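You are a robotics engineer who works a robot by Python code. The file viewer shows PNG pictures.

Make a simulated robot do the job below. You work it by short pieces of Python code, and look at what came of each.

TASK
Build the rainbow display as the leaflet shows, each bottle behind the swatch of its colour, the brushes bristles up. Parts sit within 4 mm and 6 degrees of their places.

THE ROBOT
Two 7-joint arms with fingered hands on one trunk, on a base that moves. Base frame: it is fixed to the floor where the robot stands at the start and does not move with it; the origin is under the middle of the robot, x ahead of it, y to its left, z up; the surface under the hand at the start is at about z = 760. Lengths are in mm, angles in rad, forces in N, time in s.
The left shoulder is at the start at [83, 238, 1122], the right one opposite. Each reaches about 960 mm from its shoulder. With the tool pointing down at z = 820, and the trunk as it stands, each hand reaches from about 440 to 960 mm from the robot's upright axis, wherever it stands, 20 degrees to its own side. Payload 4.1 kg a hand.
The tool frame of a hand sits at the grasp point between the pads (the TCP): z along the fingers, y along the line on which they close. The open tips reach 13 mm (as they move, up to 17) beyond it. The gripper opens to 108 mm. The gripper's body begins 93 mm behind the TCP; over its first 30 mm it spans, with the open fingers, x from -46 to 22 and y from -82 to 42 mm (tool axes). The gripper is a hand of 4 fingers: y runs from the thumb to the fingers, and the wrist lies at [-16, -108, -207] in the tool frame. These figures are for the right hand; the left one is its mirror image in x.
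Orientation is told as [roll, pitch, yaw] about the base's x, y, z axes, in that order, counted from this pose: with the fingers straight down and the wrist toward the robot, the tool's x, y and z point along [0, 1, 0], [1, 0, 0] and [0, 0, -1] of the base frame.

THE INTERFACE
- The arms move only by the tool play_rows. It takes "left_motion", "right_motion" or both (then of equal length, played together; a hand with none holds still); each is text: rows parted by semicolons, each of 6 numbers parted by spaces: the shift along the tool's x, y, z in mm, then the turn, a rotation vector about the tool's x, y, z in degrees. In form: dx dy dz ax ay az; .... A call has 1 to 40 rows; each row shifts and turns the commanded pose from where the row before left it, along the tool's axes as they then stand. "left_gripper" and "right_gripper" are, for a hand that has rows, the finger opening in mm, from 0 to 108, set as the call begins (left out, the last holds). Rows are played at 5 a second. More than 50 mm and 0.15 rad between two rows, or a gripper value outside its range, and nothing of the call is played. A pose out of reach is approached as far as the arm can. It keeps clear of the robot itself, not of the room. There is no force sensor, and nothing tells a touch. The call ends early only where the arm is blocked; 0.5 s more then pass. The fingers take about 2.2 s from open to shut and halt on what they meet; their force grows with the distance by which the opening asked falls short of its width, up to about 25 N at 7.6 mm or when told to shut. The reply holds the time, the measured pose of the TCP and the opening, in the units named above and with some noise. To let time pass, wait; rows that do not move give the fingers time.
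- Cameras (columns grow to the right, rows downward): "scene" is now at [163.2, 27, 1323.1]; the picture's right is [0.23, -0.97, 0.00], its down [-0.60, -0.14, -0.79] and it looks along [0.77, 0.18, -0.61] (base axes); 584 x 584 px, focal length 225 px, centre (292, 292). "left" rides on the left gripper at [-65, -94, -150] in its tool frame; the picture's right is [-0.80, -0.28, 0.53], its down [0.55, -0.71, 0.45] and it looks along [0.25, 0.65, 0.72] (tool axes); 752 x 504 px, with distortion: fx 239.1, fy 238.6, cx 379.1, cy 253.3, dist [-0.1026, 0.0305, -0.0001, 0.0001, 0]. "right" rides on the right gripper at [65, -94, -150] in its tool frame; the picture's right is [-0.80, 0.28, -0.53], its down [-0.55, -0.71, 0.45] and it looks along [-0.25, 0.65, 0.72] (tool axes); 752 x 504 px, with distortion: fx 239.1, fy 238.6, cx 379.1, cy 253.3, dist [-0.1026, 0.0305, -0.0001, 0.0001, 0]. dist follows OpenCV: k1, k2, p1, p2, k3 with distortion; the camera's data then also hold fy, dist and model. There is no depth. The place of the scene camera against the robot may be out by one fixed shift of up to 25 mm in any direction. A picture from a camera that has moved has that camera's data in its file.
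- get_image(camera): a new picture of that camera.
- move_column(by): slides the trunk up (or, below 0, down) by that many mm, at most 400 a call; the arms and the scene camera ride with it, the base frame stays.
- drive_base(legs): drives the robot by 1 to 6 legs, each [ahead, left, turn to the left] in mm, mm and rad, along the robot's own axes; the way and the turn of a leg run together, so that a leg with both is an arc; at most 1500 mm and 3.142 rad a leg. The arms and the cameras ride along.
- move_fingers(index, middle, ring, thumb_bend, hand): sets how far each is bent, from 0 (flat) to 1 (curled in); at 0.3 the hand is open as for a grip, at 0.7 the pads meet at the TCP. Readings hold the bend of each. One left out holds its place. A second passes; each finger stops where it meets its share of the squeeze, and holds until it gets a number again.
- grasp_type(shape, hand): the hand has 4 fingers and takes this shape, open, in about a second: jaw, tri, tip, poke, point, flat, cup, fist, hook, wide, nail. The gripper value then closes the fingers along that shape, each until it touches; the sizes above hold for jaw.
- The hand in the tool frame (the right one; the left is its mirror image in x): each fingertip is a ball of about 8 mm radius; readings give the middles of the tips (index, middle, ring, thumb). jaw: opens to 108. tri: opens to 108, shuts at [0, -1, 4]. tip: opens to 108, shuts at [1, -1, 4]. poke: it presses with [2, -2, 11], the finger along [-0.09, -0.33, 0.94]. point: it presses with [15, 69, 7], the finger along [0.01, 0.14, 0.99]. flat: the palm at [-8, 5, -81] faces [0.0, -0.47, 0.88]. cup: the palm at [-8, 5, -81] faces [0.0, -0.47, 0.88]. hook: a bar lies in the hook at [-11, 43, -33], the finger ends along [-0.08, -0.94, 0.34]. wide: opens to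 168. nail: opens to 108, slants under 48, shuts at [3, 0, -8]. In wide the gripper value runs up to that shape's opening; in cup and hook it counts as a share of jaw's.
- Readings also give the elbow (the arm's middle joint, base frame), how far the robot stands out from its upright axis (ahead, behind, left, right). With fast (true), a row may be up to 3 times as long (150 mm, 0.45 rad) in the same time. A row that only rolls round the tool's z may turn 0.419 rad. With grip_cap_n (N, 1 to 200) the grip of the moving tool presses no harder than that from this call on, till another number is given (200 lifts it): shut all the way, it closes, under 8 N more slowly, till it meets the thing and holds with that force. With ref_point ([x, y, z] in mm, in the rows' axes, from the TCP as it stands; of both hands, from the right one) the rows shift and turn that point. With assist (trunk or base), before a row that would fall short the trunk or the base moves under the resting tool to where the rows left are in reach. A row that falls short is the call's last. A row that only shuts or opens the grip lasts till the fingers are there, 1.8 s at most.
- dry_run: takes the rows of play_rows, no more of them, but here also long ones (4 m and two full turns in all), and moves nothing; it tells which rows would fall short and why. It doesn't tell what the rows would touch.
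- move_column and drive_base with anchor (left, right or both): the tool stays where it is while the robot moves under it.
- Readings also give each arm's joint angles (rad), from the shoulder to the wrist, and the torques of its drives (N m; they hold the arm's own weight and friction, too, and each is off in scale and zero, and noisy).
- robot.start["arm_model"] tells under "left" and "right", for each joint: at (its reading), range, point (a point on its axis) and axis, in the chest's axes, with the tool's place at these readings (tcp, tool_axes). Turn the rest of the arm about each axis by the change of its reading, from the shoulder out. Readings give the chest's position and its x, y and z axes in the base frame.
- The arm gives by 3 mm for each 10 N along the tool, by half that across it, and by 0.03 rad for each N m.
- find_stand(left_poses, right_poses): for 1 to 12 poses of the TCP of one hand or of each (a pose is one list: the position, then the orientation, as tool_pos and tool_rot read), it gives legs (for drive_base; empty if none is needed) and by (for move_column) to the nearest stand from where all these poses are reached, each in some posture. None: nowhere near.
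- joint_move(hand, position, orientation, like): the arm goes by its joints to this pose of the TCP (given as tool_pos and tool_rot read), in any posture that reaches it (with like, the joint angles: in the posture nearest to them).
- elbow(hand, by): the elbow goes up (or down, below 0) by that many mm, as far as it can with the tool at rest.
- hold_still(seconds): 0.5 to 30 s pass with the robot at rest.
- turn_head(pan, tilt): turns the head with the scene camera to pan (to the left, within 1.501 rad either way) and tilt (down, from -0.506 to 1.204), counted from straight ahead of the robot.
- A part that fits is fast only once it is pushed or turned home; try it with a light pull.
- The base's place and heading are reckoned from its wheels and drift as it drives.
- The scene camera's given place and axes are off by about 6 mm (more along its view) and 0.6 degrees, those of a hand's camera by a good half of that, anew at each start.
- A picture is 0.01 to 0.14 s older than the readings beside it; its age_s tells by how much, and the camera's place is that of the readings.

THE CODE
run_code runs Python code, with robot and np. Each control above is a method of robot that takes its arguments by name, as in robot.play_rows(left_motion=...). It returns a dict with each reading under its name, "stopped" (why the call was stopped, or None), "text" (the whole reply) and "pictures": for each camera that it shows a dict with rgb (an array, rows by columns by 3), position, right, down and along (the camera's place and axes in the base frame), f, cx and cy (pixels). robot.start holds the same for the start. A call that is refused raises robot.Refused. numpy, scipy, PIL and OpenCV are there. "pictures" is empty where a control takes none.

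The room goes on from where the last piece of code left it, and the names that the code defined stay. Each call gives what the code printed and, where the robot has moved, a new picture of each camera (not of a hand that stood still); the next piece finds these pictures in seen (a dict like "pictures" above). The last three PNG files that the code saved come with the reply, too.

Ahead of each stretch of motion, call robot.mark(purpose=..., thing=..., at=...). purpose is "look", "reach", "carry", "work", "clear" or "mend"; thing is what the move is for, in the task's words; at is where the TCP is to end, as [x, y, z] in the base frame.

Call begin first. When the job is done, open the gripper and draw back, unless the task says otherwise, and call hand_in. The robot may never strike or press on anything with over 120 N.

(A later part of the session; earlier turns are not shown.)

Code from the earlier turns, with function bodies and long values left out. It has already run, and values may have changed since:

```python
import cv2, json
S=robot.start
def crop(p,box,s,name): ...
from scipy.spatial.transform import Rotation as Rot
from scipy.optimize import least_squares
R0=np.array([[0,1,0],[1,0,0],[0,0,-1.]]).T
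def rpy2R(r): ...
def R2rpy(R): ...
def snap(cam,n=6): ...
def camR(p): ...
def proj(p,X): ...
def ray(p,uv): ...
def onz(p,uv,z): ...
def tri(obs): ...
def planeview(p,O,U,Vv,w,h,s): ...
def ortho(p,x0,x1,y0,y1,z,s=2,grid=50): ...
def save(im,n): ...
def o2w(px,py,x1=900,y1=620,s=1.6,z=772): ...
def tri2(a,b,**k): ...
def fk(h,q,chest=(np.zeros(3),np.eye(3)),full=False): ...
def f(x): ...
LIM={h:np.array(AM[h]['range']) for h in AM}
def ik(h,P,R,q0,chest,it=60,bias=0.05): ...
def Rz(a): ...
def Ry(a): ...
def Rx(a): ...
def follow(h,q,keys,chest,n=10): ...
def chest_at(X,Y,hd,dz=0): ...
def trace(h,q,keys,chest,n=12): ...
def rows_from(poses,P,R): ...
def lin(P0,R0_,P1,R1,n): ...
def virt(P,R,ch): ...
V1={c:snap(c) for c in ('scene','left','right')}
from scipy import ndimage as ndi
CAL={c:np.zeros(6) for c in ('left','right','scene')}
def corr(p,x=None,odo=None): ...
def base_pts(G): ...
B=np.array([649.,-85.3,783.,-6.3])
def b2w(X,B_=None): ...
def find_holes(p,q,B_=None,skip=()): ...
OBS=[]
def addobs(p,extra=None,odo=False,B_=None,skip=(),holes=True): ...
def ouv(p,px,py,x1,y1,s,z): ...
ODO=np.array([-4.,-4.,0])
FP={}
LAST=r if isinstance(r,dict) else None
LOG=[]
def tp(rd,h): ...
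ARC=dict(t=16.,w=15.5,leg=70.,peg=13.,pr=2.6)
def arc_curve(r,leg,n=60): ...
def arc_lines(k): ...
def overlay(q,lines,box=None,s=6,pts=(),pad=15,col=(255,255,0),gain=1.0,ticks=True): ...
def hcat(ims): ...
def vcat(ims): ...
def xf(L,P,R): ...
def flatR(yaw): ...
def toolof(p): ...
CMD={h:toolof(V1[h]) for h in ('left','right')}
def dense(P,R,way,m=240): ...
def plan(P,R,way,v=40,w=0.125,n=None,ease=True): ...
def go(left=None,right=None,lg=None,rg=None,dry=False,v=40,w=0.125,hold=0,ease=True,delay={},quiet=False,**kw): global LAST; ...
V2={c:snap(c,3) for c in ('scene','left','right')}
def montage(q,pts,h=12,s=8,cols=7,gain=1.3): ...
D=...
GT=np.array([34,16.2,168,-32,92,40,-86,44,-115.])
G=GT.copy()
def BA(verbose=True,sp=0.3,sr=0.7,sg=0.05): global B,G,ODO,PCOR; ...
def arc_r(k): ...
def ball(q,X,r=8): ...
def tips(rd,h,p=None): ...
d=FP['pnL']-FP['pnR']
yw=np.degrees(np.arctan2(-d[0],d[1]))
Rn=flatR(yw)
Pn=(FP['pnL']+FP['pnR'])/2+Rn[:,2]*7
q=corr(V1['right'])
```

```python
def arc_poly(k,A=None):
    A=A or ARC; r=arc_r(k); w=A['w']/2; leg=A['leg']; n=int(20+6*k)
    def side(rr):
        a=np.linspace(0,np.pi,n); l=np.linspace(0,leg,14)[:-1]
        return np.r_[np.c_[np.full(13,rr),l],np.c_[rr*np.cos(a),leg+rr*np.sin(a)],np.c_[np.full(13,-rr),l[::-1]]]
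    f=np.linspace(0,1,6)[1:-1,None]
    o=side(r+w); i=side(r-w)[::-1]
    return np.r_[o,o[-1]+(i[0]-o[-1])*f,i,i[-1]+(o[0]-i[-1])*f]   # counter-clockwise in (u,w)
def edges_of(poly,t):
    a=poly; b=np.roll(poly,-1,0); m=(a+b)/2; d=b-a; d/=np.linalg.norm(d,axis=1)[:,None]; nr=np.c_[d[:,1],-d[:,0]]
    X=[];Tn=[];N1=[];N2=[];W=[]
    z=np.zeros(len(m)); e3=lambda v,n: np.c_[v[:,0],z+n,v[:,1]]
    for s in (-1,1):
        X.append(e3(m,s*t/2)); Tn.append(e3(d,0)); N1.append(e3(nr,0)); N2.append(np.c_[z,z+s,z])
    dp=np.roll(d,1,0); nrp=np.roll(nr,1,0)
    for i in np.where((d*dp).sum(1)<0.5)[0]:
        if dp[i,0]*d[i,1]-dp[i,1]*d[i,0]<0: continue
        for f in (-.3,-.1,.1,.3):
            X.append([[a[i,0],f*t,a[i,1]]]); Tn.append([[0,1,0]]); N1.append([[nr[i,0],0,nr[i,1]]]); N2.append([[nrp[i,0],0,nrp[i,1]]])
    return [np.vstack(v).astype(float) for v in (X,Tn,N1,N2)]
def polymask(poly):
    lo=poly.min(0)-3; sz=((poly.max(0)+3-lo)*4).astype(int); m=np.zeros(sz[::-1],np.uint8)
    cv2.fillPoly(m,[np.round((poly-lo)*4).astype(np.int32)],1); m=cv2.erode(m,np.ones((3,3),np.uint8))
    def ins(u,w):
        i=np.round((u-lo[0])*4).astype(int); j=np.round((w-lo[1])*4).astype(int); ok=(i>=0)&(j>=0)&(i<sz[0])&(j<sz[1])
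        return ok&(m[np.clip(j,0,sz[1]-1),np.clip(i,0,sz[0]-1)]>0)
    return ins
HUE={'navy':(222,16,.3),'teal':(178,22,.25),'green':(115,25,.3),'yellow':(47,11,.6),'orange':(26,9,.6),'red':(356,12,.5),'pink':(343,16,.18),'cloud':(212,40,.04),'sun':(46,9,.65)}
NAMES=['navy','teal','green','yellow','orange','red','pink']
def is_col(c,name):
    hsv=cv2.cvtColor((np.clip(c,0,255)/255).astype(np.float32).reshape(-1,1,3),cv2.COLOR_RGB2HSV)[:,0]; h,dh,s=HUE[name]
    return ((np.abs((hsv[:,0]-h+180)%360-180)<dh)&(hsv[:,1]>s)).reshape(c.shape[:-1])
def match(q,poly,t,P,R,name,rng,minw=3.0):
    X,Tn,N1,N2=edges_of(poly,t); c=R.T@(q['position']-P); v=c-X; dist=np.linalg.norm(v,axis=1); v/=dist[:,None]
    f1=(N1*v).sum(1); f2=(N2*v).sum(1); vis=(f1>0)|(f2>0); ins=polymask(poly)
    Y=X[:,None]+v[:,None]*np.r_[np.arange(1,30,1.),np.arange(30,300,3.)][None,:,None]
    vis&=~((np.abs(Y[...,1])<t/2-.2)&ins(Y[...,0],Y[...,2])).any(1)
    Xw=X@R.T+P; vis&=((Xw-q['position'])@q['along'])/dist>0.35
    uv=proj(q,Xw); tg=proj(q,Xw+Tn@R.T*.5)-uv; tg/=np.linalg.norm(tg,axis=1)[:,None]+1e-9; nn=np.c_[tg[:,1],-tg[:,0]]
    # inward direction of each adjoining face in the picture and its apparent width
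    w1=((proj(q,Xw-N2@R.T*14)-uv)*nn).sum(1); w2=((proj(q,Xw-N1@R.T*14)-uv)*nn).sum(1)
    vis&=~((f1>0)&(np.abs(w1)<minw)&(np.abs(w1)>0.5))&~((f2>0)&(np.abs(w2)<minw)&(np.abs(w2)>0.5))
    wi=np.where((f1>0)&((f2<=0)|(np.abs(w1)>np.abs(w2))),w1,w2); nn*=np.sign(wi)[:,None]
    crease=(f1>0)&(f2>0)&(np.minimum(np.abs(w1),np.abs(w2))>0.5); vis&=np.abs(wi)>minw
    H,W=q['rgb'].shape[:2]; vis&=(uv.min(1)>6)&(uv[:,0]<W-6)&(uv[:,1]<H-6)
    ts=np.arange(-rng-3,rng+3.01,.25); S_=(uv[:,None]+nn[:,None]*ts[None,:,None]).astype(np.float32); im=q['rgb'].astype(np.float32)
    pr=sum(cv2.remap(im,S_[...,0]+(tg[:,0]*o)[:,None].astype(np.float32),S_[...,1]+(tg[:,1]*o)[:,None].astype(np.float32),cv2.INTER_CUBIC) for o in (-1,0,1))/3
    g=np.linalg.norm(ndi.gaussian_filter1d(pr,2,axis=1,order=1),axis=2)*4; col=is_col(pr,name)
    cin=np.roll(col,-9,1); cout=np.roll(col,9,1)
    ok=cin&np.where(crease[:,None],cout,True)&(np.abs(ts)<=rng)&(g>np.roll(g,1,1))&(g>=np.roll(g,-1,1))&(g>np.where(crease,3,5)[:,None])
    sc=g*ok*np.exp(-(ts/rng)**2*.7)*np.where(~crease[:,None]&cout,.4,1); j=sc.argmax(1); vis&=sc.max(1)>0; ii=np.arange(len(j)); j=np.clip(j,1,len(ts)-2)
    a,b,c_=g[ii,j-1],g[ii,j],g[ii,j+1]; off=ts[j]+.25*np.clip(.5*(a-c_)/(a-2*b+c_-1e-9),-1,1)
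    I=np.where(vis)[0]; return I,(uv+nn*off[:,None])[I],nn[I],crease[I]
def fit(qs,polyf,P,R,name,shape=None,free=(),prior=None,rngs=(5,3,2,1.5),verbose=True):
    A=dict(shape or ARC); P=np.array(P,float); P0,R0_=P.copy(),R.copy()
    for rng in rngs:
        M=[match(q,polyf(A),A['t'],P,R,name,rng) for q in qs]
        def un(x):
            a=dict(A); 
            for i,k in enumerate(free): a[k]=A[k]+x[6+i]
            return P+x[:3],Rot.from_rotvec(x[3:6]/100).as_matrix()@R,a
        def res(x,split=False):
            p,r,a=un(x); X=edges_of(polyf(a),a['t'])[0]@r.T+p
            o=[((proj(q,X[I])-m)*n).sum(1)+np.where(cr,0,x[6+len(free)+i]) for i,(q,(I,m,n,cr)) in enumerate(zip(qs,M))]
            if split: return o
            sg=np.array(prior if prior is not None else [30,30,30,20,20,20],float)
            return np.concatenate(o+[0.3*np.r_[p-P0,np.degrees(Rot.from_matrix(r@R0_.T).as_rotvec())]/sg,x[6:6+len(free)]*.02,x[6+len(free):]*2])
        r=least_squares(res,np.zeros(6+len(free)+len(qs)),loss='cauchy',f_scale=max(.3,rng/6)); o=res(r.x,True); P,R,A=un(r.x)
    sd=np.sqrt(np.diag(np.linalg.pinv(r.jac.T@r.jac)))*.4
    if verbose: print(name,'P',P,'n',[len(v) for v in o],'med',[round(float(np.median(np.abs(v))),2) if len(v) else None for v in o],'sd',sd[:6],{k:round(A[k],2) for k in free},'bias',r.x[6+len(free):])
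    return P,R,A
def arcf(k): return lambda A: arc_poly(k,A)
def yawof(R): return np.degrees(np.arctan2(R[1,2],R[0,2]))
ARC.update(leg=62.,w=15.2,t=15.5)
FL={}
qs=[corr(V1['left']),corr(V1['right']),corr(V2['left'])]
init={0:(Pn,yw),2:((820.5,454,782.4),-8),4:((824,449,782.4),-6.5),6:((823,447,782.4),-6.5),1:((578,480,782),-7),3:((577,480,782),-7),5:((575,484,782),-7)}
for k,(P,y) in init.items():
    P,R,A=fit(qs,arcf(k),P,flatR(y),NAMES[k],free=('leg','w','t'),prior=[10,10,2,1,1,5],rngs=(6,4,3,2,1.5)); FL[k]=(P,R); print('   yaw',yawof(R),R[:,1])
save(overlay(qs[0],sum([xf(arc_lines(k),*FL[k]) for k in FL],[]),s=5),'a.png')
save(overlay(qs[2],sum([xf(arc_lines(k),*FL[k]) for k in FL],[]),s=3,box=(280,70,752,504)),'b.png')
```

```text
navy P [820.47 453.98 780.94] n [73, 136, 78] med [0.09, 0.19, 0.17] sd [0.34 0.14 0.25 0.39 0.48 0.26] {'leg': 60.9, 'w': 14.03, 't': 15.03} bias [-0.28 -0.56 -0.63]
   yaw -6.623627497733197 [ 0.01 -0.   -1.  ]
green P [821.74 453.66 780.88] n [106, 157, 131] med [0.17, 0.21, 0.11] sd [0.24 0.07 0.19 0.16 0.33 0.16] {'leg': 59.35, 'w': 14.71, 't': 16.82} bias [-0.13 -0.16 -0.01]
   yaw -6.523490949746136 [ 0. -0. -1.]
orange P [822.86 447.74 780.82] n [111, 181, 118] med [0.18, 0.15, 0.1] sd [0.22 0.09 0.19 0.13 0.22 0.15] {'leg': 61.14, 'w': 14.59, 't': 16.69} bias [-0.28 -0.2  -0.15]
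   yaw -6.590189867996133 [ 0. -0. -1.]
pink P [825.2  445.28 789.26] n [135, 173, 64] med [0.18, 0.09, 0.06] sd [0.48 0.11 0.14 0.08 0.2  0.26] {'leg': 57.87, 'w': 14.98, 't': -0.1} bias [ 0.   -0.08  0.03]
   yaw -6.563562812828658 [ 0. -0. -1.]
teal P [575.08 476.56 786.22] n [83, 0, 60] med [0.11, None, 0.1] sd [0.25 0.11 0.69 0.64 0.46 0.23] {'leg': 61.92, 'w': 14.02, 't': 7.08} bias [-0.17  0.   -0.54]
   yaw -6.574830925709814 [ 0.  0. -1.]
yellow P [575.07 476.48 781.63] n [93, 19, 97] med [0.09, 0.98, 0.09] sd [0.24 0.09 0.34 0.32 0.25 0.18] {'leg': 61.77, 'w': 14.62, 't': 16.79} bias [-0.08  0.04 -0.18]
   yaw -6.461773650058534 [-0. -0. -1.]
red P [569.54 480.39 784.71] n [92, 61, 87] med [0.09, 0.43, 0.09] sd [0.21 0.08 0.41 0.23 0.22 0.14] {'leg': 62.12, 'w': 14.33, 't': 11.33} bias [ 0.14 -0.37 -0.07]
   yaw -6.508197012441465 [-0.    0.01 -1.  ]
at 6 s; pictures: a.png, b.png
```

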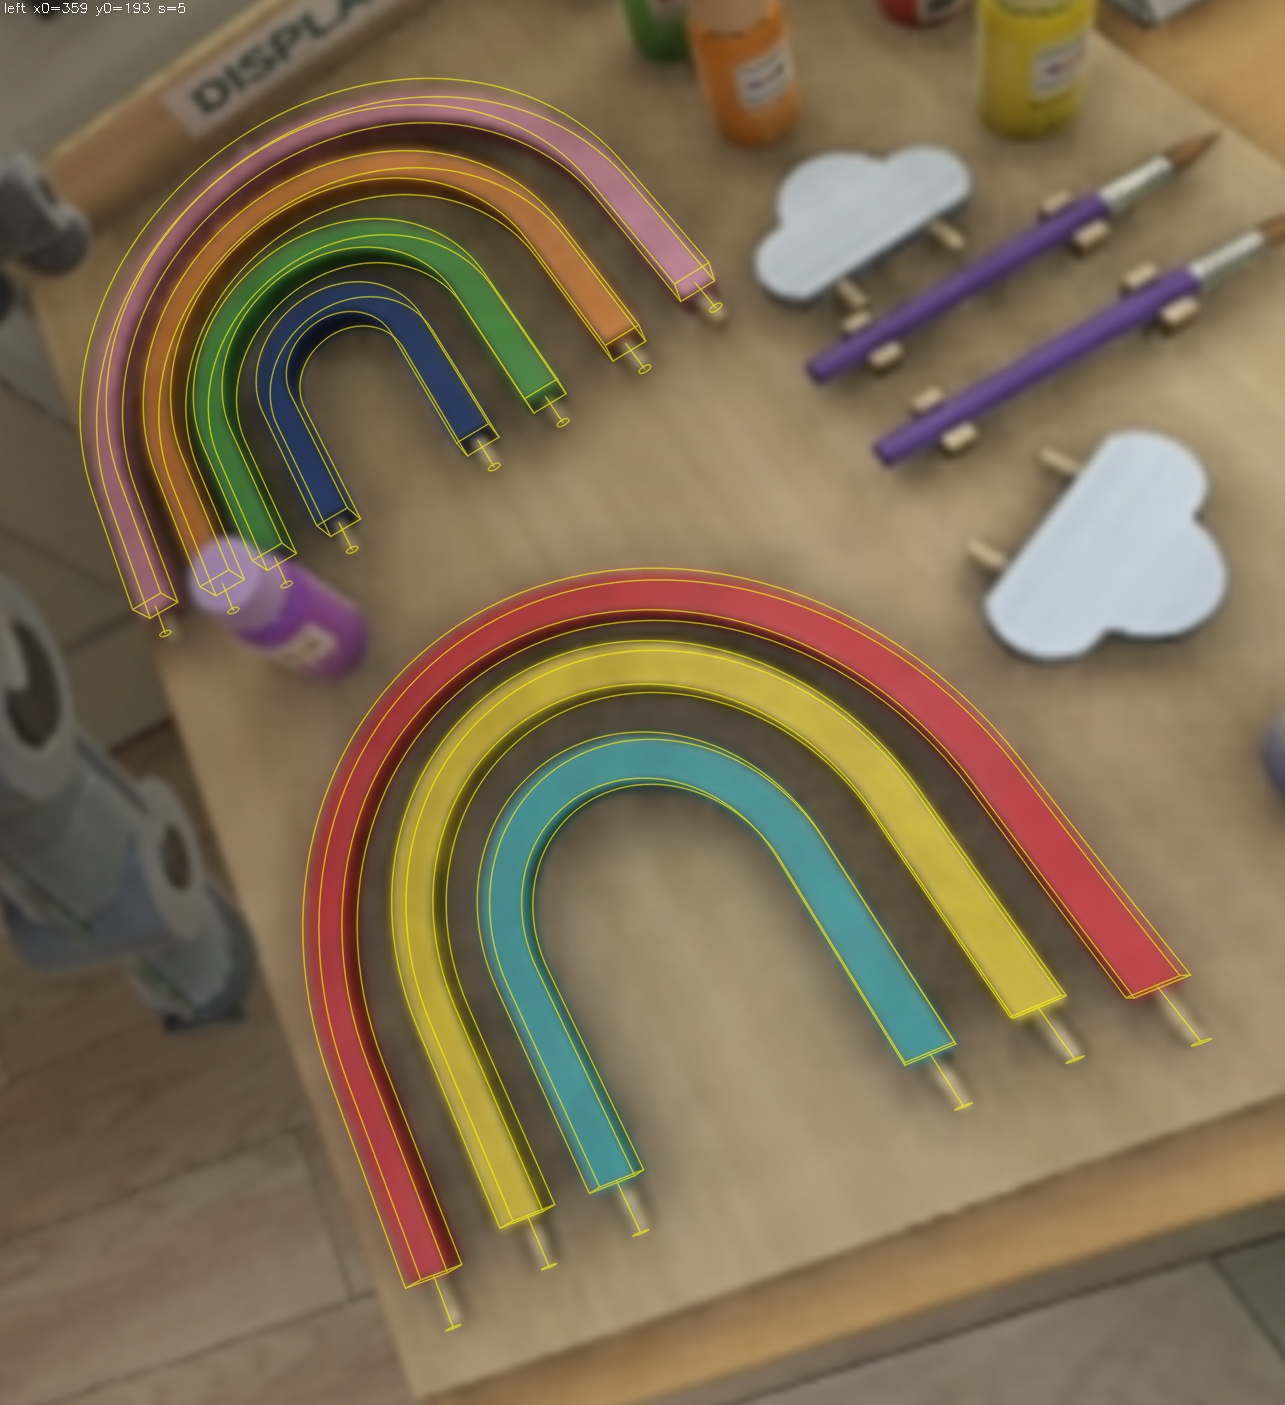

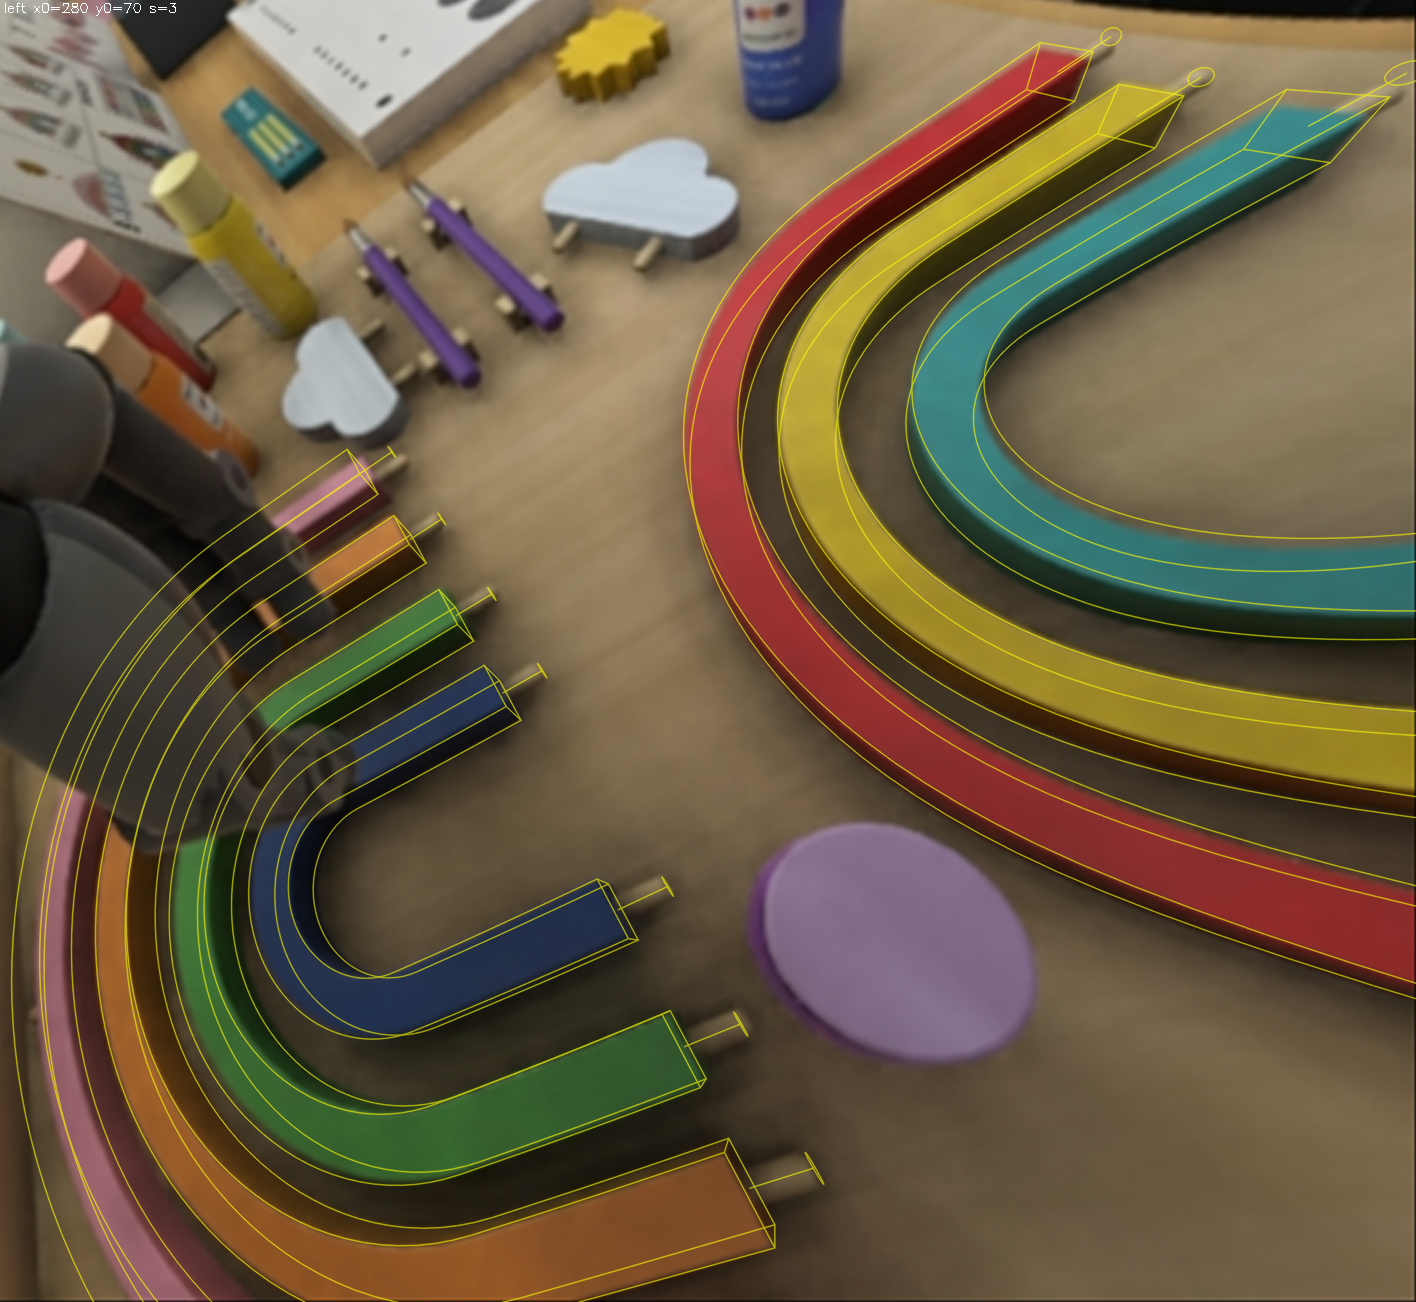

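```python
ARC.update(leg=61.5,w=15.,t=16.,peg=14.,pr=2.5)
for k in FL:
    P=FL[k][0].copy(); P[2]=781.3
    P,R,A=fit(qs,arcf(k),P,flatR(-6.55),NAMES[k],prior=[10,10,.02,.02,.02,5],rngs=(3,2,1.5)); FL[k]=(P,flatR(yawof(R))); print('   yaw',yawof(R))
print(FL[0][1])
def a2w(pose,X): return pose[0]+pose[1]@np.asarray(X,float)
def err(h):
    P,R=toolof(LAST['pictures'][h]) if h in LAST['pictures'] else toolof(snap(h,1))
    return P-CMD[h][0],Rot.from_matrix(R@CMD[h][1].T).as_rotvec()
print(list(LAST['pictures']),err('left'))
```

```text
navy P [820.   454.13 781.3 ] n [74, 137, 75] med [0.09, 0.22, 0.19] sd [0.1  0.11 0.03 0.05 0.05 0.26] {} bias [-0.01 -0.16  0.08]
   yaw -6.720840341580787
green P [819.87 453.84 781.31] n [103, 152, 121] med [0.2, 0.17, 0.18] sd [0.13 0.09 0.03 0.09 0.05 0.21] {} bias [-0.09 -0.23  0.11]
   yaw -6.550431475843233
orange P [822.74 447.82 781.29] n [113, 179, 117] med [0.23, 0.11, 0.16] sd [0.09 0.09 0.03 0.1  0.05 0.15] {} bias [-0.18 -0.12 -0.18]
   yaw -6.571565888001114
pink P [821.98 445.33 781.3 ] n [86, 111, 31] med [0.17, 0.1, 0.08] sd [0.19 0.19 0.03 0.12 0.05 0.37] {} bias [-0.11 -0.01  0.11]
   yaw -6.092256650673227
teal P [575.09 476.23 781.31] n [81, 0, 55] med [0.22, None, 0.19] sd [0.14 0.12 0.03 0.06 0.05 0.23] {} bias [-0.13  0.    0.11]
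   yaw -6.696148416353576
yellow P [575.12 476.51 781.31] n [93, 17, 102] med [0.11, 0.52, 0.19] sd [0.09 0.1  0.03 0.17 0.05 0.2 ] {} bias [-0.09  0.75 -0.25]
   yaw -6.47703222550206
red P [570.01 480.63 781.3 ] n [90, 61, 81] med [0.17, 0.42, 0.2] sd [0.09 0.12 0.03 0.14 0.06 0.19] {} bias [0.07 0.06 0.09]
   yaw -6.72397718907845
[[-0.12  0.    0.99]
 [-0.99  0.   -0.12]
 [-0.   -1.    0.  ]]
[] (array([ 1.11, -0.15, -0.4 ]), array([ 0., -0., -0.]))
at 6 s; pictures: none, as the robot has not moved
```

```python
def Lgrip(pose,k,w=28,du=-4,dn=-5.7):
    P,R=pose; return a2w(pose,[arc_r(k)+du,dn,w]),np.array([R[:,2],R[:,0],R[:,1]]).T
Pg,Rg=Lgrip(FL[0],0); print(Pg,R2rpy(Rg),np.linalg.det(Rg))
e,er=err('left'); Rg_=Rot.from_rotvec(-er).as_matrix()@Rg
robot.mark(purpose="reach",thing="navy arc",at=Pg.tolist())
r=go(left=[(Pg-e+[0,0,25],Rg_),(Pg-e,Rg_)],v=18)
V3=snap('left',3); q=corr(V3); print(toolof(V3)[0])
save(overlay(q,xf(arc_lines(0),*FL[0])+xf(arc_lines(2),*FL[2])+[ball(q,X) for X in tips(r,'left',V3)],box=(320,220,520,420),s=6,gain=1.8),'a.png')
```

```text
[844.3  421.06 787.  ] [ 0.    0.   -1.69] 1.0
left t 8.2 pos [842.8 422.6 789.8] err [-0.39  1.39  2.4 ] rot err [-0.18 -0.16 -0.16] w 23.6 elbow [526.4, 565.4, 973.3] q [ 0.83  0.79 -0.39  1.19  1.59 -1.63 -1.24]
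[842.   423.57 790.44]
at 8 s; pictures: scene, left, a.png
```

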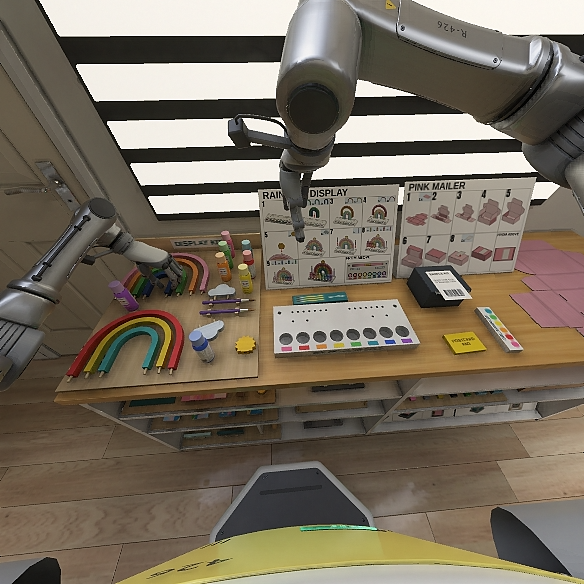

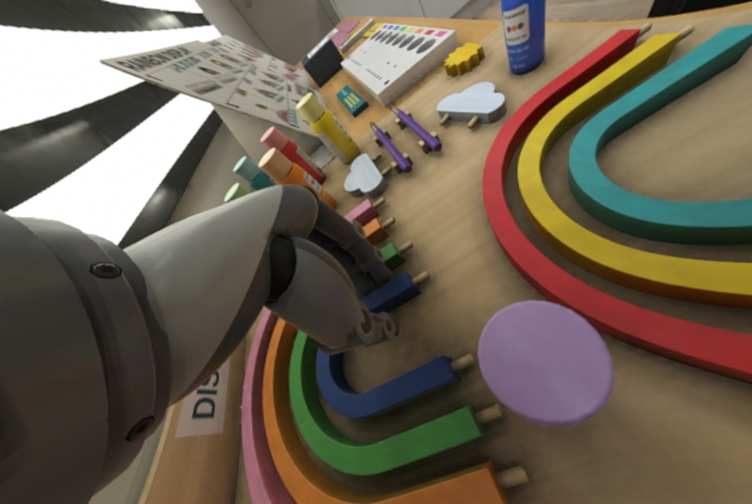

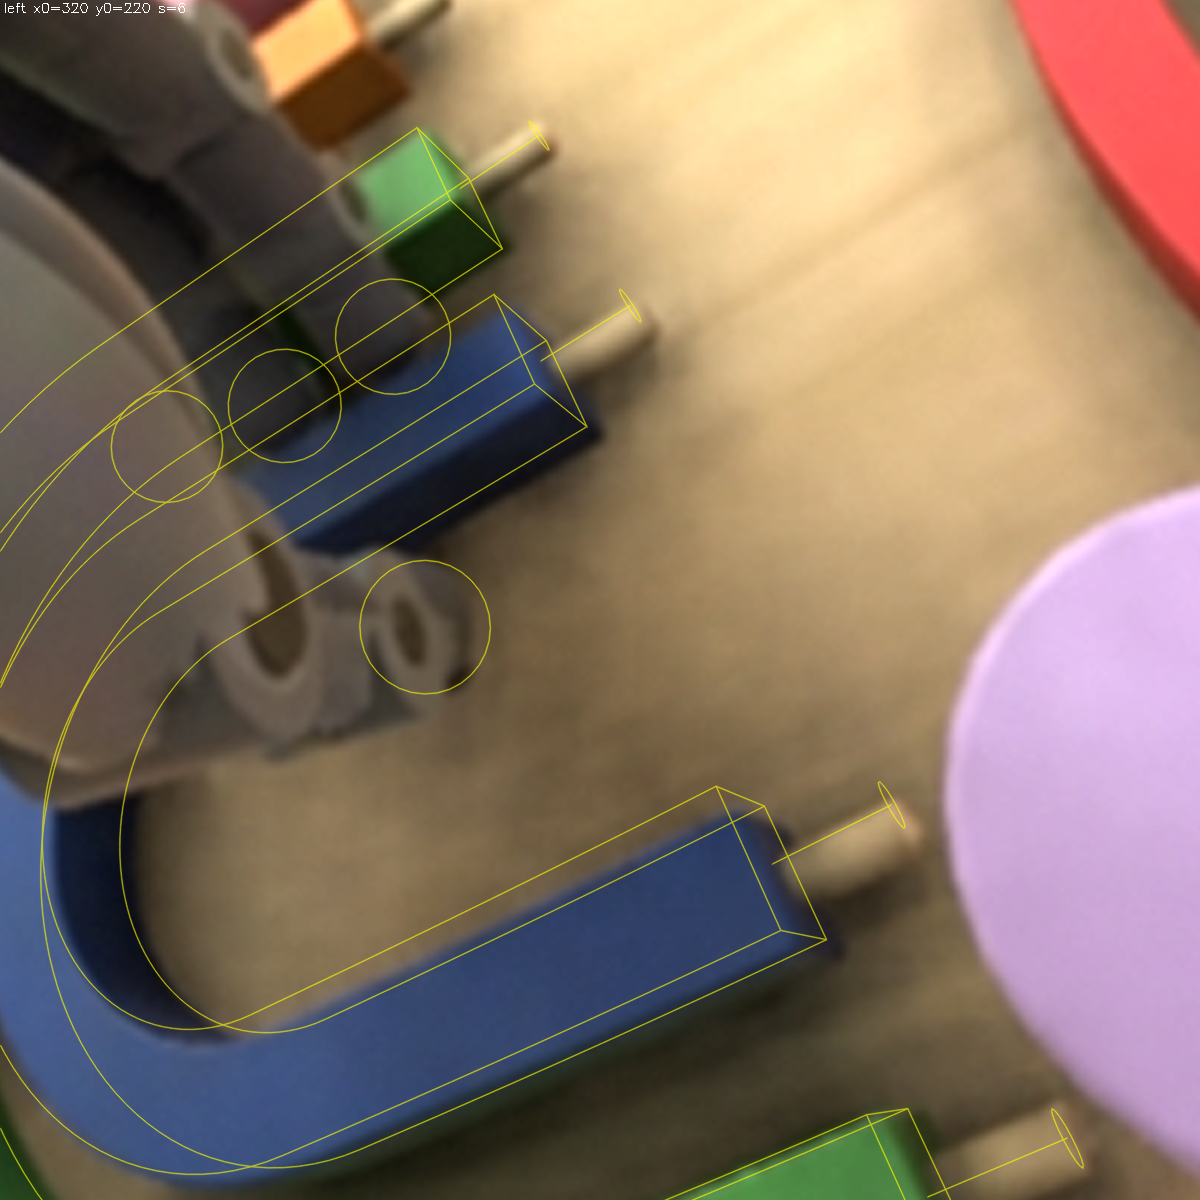

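```python
for rd in LOG[-2:]: print(rd['left_joint torques'],rd['left_fingertips'],rd['left_bend'],rd['chest position'])
print(tips(r,'left',V3))
P,R,A=fit([q],arcf(0),*FL[0],'navy',prior=[10,10,.02,.02,.02,5],rngs=(4,3,2,1.5)); print(yawof(R))
print((tips(r,'left',V3)-P)@R)
save(overlay(corr(snap('scene',4)),[],box=(120,220,220,320),s=10,gain=1.6),'a.png')
```

```text
[24.61, 12.12, 8.02, 4.67, 0.13, 0.21, -0.07] [[-8.9, 19.4, 4.7], [10.1, 20.8, 4.1], [27.8, 21.2, 0.1], [0.5, -21.2, 3.6]] [0.6, 0.6, 0.6, 0.62] [123.1, 149.6, 1119.2]
[21.46, 11.03, 6.34, 4.45, -0.07, 0.25, -0.09] [[-8.9, 19.4, 4.7], [9.8, 18.9, 4.0], [27.8, 21.2, 0.1], [0.5, -21.2, 3.6]] [0.6, 0.62, 0.6, 0.62] [124.5, 150.1, 1117.8]
[[830.9  405.32 785.83]
 [849.53 403.64 786.54]
 [867.14 399.27 790.47]
 [844.98 444.55 786.73]]
navy P [818.93 456.9  781.3 ] n [66] med [0.2] sd [0.12 0.14 0.03 0.05 0.05 0.33] {} bias [0.54]
-7.301401246216031
[[49.64 -4.53 18.43]
 [48.94 -5.24 37.12]
 [51.04 -9.16 55.14]
 [ 8.94 -5.43 27.4 ]]
at 8 s; pictures: a.png
```

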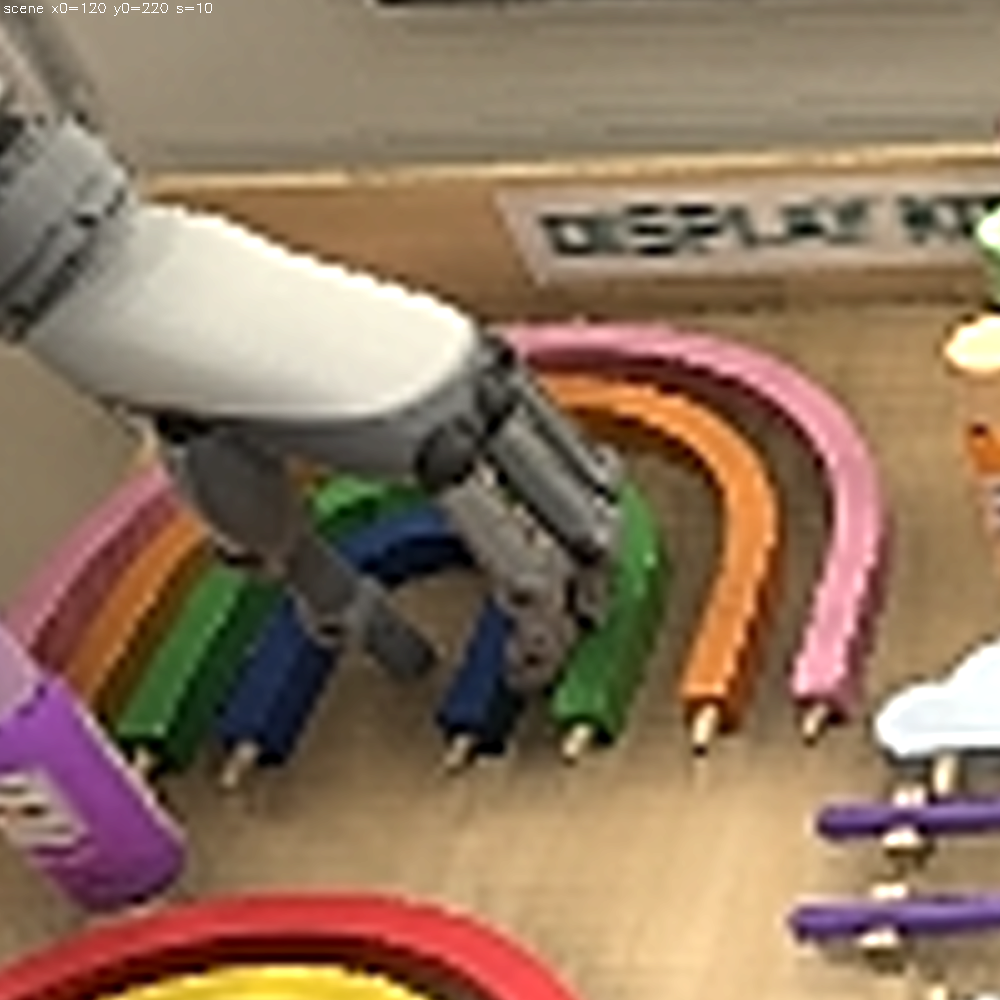

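```python
P,R=CMD['left']
r=go(left=[(P+R@[0,-5,1.0],R)],v=5)
print(r['left_fingertips'],r['left_joint torques'])
r=go(left=[],lg=0,hold=1)
print(r['left_fingertips'],r['left_joint torques'])
V3=snap('left',3); q=corr(V3)
P,R,A=fit([q],arcf(0),FL[0][0]+[0,6,0],FL[0][1],'navy',prior=[10,10,1,2,2,5],rngs=(6,4,3,2,1.5)); print(yawof(R),R[:,1])
print((tips(r,'left',V3)-P)@R)
AP=(P,R)
save(overlay(q,xf(arc_lines(0),P,R)+[ball(q,X) for X in tips(r,'left',V3)],box=(320,220,520,440),s=5,gain=1.8),'a.png')
```

```text
left t 9.2 pos [843.1 427.3 789.1] err [-0.66  1.12  2.71] rot err [-0.41 -0.19 -0.05] w 23.9 elbow [527.7, 568.5, 973.0] q [ 0.83  0.79 -0.39  1.18  1.59 -1.63 -1.26]
[[-8.9, 19.4, 4.7], [9.4, 20.9, 3.4], [27.8, 21.2, 0.1], [0.5, -21.2, 3.6]] [19.23, 11.3, 5.61, 4.57, -0.05, 0.01, -0.01]
left t 11.3 pos [842.4 425.4 787. ] err [-1.36 -0.78  0.61] rot err [ 0.01 -0.01  0.07] w 8.0 elbow [527.4, 571.2, 971.5] q [ 0.82  0.79 -0.39  1.19  1.58 -1.63 -1.25]
[[-9.9, 12.9, 5.2], [10.2, 13.4, 3.5], [27.5, 13.0, -0.6], [0.3, -13.4, 3.4]] [24.2, 13.16, 7.59, 4.89, 0.1, 0.17, 0.04]
navy P [823.56 463.64 779.25] n [73] med [0.29] sd [0.32 0.34 0.77 0.88 0.63 0.52] {} bias [-0.28]
-9.180234352860666 [-0.05 -0.02 -1.  ]
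[[47.25 -0.97 14.68]
 [46.95 -3.62 34.68]
 [45.94 -8.55 51.73]
 [20.6  -3.89 23.64]]
at 11 s; pictures: scene, left, a.png
```

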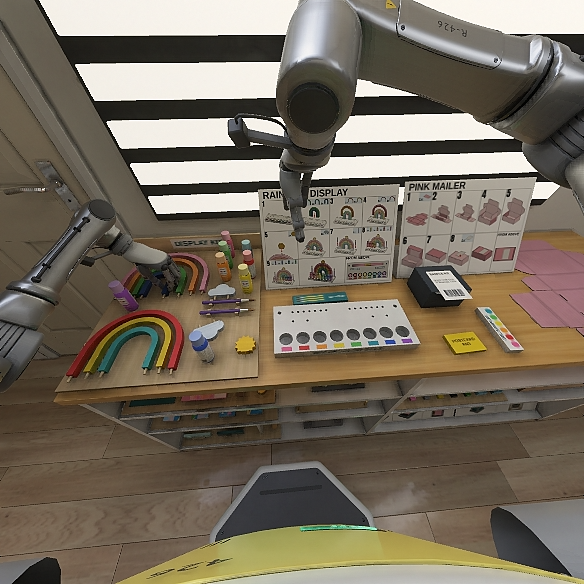

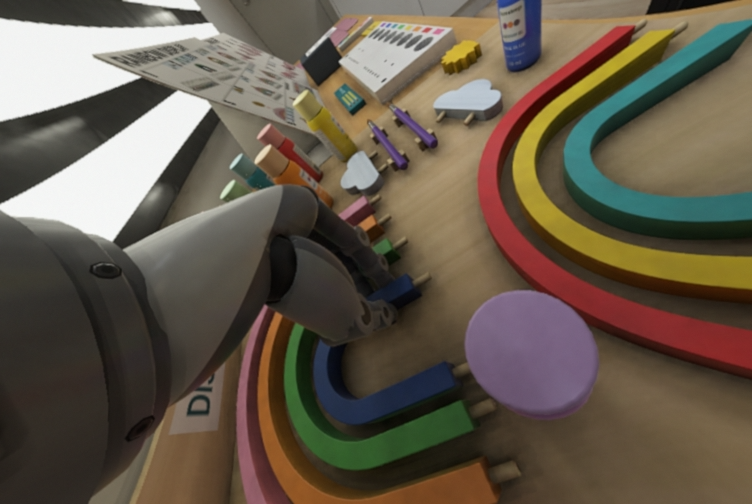

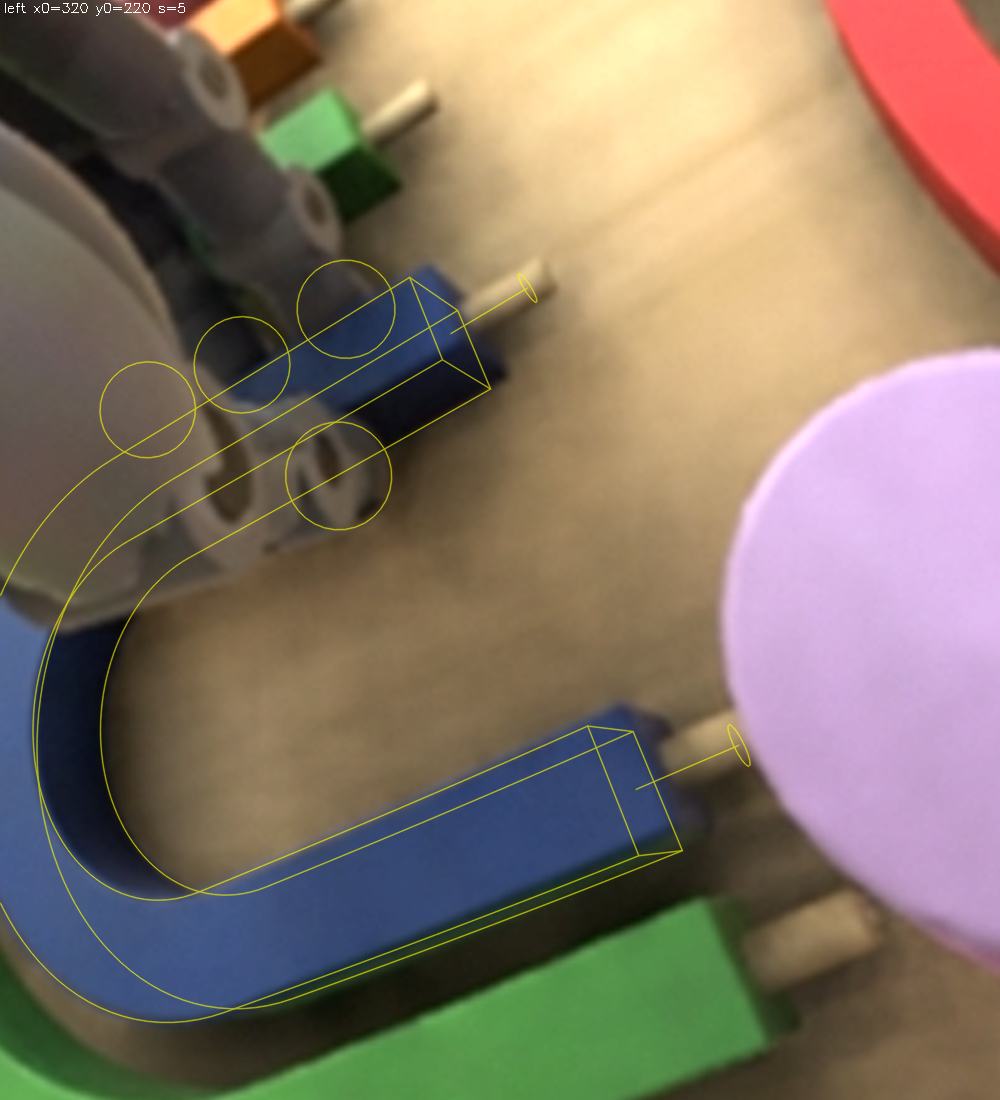

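```python
def hand_spheres(h,o):
    s=[]
    for x in (9,-10,-28): s+=[(x,o/2+7,3,7),(x,o/2+16,-15,9),(x,o/2*.8+26,-40,11),(x,o/2*.4+24,-65,11),(x,22,-88,14)]
    s+=[(0,-o/2-7,3,7),(0,-o/2-18,-14,10),(0,-o/2*.7-28,-38,13),(0,-o/2*.4-40,-65,18),(0,-48,-92,21),(-13,0,-112,36),(-14,-45,-135,40),(-16,-75,-165,45),(-16,-108,-207,55),(65,-94,-150,24),(35,-95,-165,15)]
    s=np.array(s,float)
    if h=='left': s[:,0]*=-1
    return s
def body(h,P,R,q,o,ch):
    s=hand_spheres(h,o); X=s[:,:3]@R.T+P; _,_,pts,ax=fk(h,q,ch,True)
    A=[pts[5]+ax[5]*t for t in (-55,55)]+[pts[5]+(pts[4]-pts[5])*t for t in (.25,.5,.75,1)]+[pts[3]]+[pts[3]+(pts[2]-pts[3])*t for t in (.3,.6)]
    return np.vstack([X,A]),np.r_[s[:,3],[50,50],[55]*4,[62]*3]
BOT={}
def chest_now(): return np.array(LAST['chest position']),np.array(LAST['chest axes']).T
def env_dist(X):
    d={}
    for k,c in BOT.items():
        dr=np.hypot(X[:,0]-c[0],X[:,1]-c[1])-15; dz=X[:,2]-c[2]; d[k]=np.where((dr<0)&(dz<0),np.maximum(dr,dz),np.hypot(np.maximum(dr,0),np.maximum(dz,0)))
    Y=(X-B[:3])@Rz(B[3])
    def box(Y,lo,hi):
        e=np.maximum(np.array(lo)-Y,Y-np.array(hi)); return np.linalg.norm(np.maximum(e,0),axis=1)+np.minimum(e.max(1),0)
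    d['table']=box(Y,(-178,-1500,-700),(450,700,-18)); d['base']=box(Y,(-125,-186,-20),(26,186,0)); d['blackbox']=box(Y,(-20,-430,-20),(140,-240,85))
    a=np.radians(29.7); Z=Y-[117,0,-20]; Z=np.c_[Z[:,0]*np.cos(a)-Z[:,2]*np.sin(a),Z[:,1],Z[:,0]*np.sin(a)+Z[:,2]*np.cos(a)]
    d['leaflet']=box(Z,(0,-700,0),(100,212,300))
    if NARC:
        rr=arc_r(NARC-1)+7.5; dr=np.hypot(Y[:,1],np.maximum(Y[:,2]-61.5,0))-rr; dn=np.abs(Y[:,0])-8
        d['rainbow']=np.where((dr<0)&(dn<0),np.maximum(dr,dn),np.hypot(np.maximum(dr,0),np.maximum(dn,0)))
    for k,(lo,hi) in EXTRA.items(): d[k]=box(Y,lo,hi)
    return d
NARC=0; EXTRA={}
def check(ps,o={},held=None,show=45):
    ch=chest_now(); qq={h:np.array(LAST[h+'_joint angles']) for h in CMD}; n=len(next(iter(ps.values()))); best={}; mm={}
    def upd(k,v,i,j):
        if k not in best or v<best[k][0]: best[k]=(round(float(v)),i,int(j))
    for i in range(n):
        bd={}
        for h in CMD:
            P,R=ps[h][i] if h in ps else CMD[h]
            if h in ps:
                qq[h],ep,er=ik(h,P,R,qq[h],ch,25,0.01); m=np.minimum(qq[h]-LIM[h][:,0],LIM[h][:,1]-qq[h])
                if h not in mm or m.min()<mm[h][0]: mm[h]=(round(m.min(),2),'joint',m.argmin()+1,'row',i)
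            X,r=body(h,P,R,qq[h],o.get(h,max(LAST[h+'_width'],12)),ch); bd[h]=(X,r)
            if h in ps:
                for k,d in env_dist(X).items(): upd(h+'-'+k,(d-r).min(),i,(d-r).argmin())
                if held and held[0]==h:
                    for k,d in env_dist(held[1]@R.T+P).items(): upd('held-'+k,d.min(),i,d.argmin())
        D=np.linalg.norm(bd['left'][0][:,None]-bd['right'][0][None],axis=2)-bd['left'][1][:,None]-bd['right'][1][None]; a,b=np.unravel_index(D.argmin(),D.shape); upd('hands',D.min(),i,a*100+b)
    print('clear(mm,row,part):',{k:v for k,v in best.items() if v[0]<show},mm,{h:qq[h].round(2).tolist() for h in ps})
# bottle tops
q1=corr(V1['left']); zt=874.
for k,uv in dict(purple=(405.6,308.4),blue=(655,336),orange=(505,186),green=(486,171),pink=(469,156.5),teal=(519,148.5),red=(542,159),yellow=(567,180)).items(): BOT[k]=onz(q1,uv,zt)
print({k:v.round(0) for k,v in BOT.items()})
Tb=Rz(B[3]); Rdn=Tb@R0; Rho=Tb@Ry(-90)@Rz(-90)@R0
Pho=b2w([-16,86,158]); P,R=CMD['left']
def arc_in_L(k,w=28): # nominal pose of the arc in the left tool frame
    M=np.array([[0,1,0],[0,0,1],[1,0,0.]]).T; return -M@np.array([arc_r(k),-5.7,w]),M
def arc_pts(k,pose): return np.vstack(xf(arc_lines(k),*pose))
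wayL=[(P+[0,0,45],R),(P+[-25,-15,140],Rot.from_rotvec(Rot.from_matrix(Rho@R.T).as_rotvec()*.1).as_matrix()@R),((P+Pho)/2+[5,-10,105],Rot.from_rotvec(Rot.from_matrix(Rho@R.T).as_rotvec()*.5).as_matrix()@R),(Pho,Rho)]
wayR=[(b2w([-10,120,130+95.5+50]),Rdn)]
ps=go(left=wayL,right=wayR,dry=True); check(ps,{'right':40},('left',arc_pts(0,arc_in_L(0))))
```

```text
{'purple': array([783., 516., 874.]), 'blue': array([574., 288., 874.]), 'orange': array([859., 241., 874.]), 'green': array([916., 236., 874.]), 'pink': array([980., 229., 874.]), 'teal': array([908., 163., 874.]), 'red': array([854., 162., 874.]), 'yellow': array([790., 176., 874.])}
18 rows: every row is in reach
clear(mm,row,part): {'left-blue': (40, 13, 30), 'left-table': (19, 0, 10), 'held-purple': (13, 2, 365), 'held-table': (15, 0, 298), 'hands': (32, 13, 1415)} {'left': (0.1, 'joint', 4, 'row', 12), 'right': (0.34, 'joint', 6, 'row', 0)} {'left': [0.42, 0.25, -1.07, 2.18, -0.58, -0.91, -0.64], 'right': [1.77, 0.9, -1.19, 1.94, -1.82, 1.57, -1.72]}
at 11 s; pictures: scene
```

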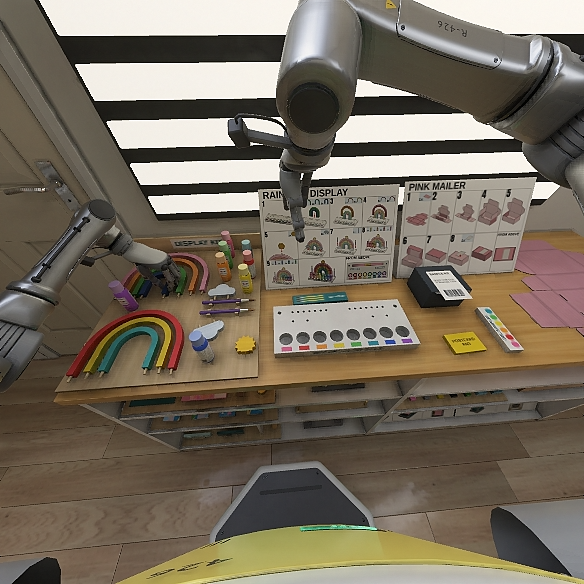

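```python
robot.mark(purpose="carry",thing="navy arc",at=Pho.tolist())
P,R=CMD['left']
r=go(left=[(P+[2,-6,70],R)],v=25)
print(r['left_fingertips'])
V4=snap('left',3); q=corr(V4); PL,RL=toolof(V4)
p_,r_=arc_in_L(0)
P,R,A=fit([q,corr(snap('right',3))],arcf(0),PL+RL@p_,RL@r_,'navy',prior=[5,5,5,5,5,5],rngs=(6,4,3,2,1.5))
INL=(RL.T@(P-PL),RL.T@R); print(INL[0],p_,np.degrees(Rot.from_matrix(INL[1]@r_.T).as_rotvec()))
save(overlay(q,xf(arc_lines(0),P,R),box=(320,220,520,440),s=5,gain=1.8),'a.png')
```

```text
left t 12.8 pos [843.8 419.  858.4] err [-1.96 -1.18  2.01] rot err [ 0.   -0.13 -0.05] w 7.8 elbow [535.5, 574.1, 1003.1] q [ 0.89  0.83 -0.36  1.26  1.63 -1.71 -1.14]
[[-10.3, 11.2, 5.6], [10.2, 13.4, 3.5], [27.5, 13.0, -0.6], [0.3, -13.4, 3.4]]
navy P [821.65 458.78 852.33] n [78, 49] med [0.23, 0.24] sd [0.13 0.1  0.16 0.35 0.37 0.25] {} bias [-0.03 -0.02]
[-26.59 -35.31   6.  ] [-28.  -34.    5.7] [ 0.1  -0.31  1.81]
at 13 s; pictures: scene, left, a.png
```

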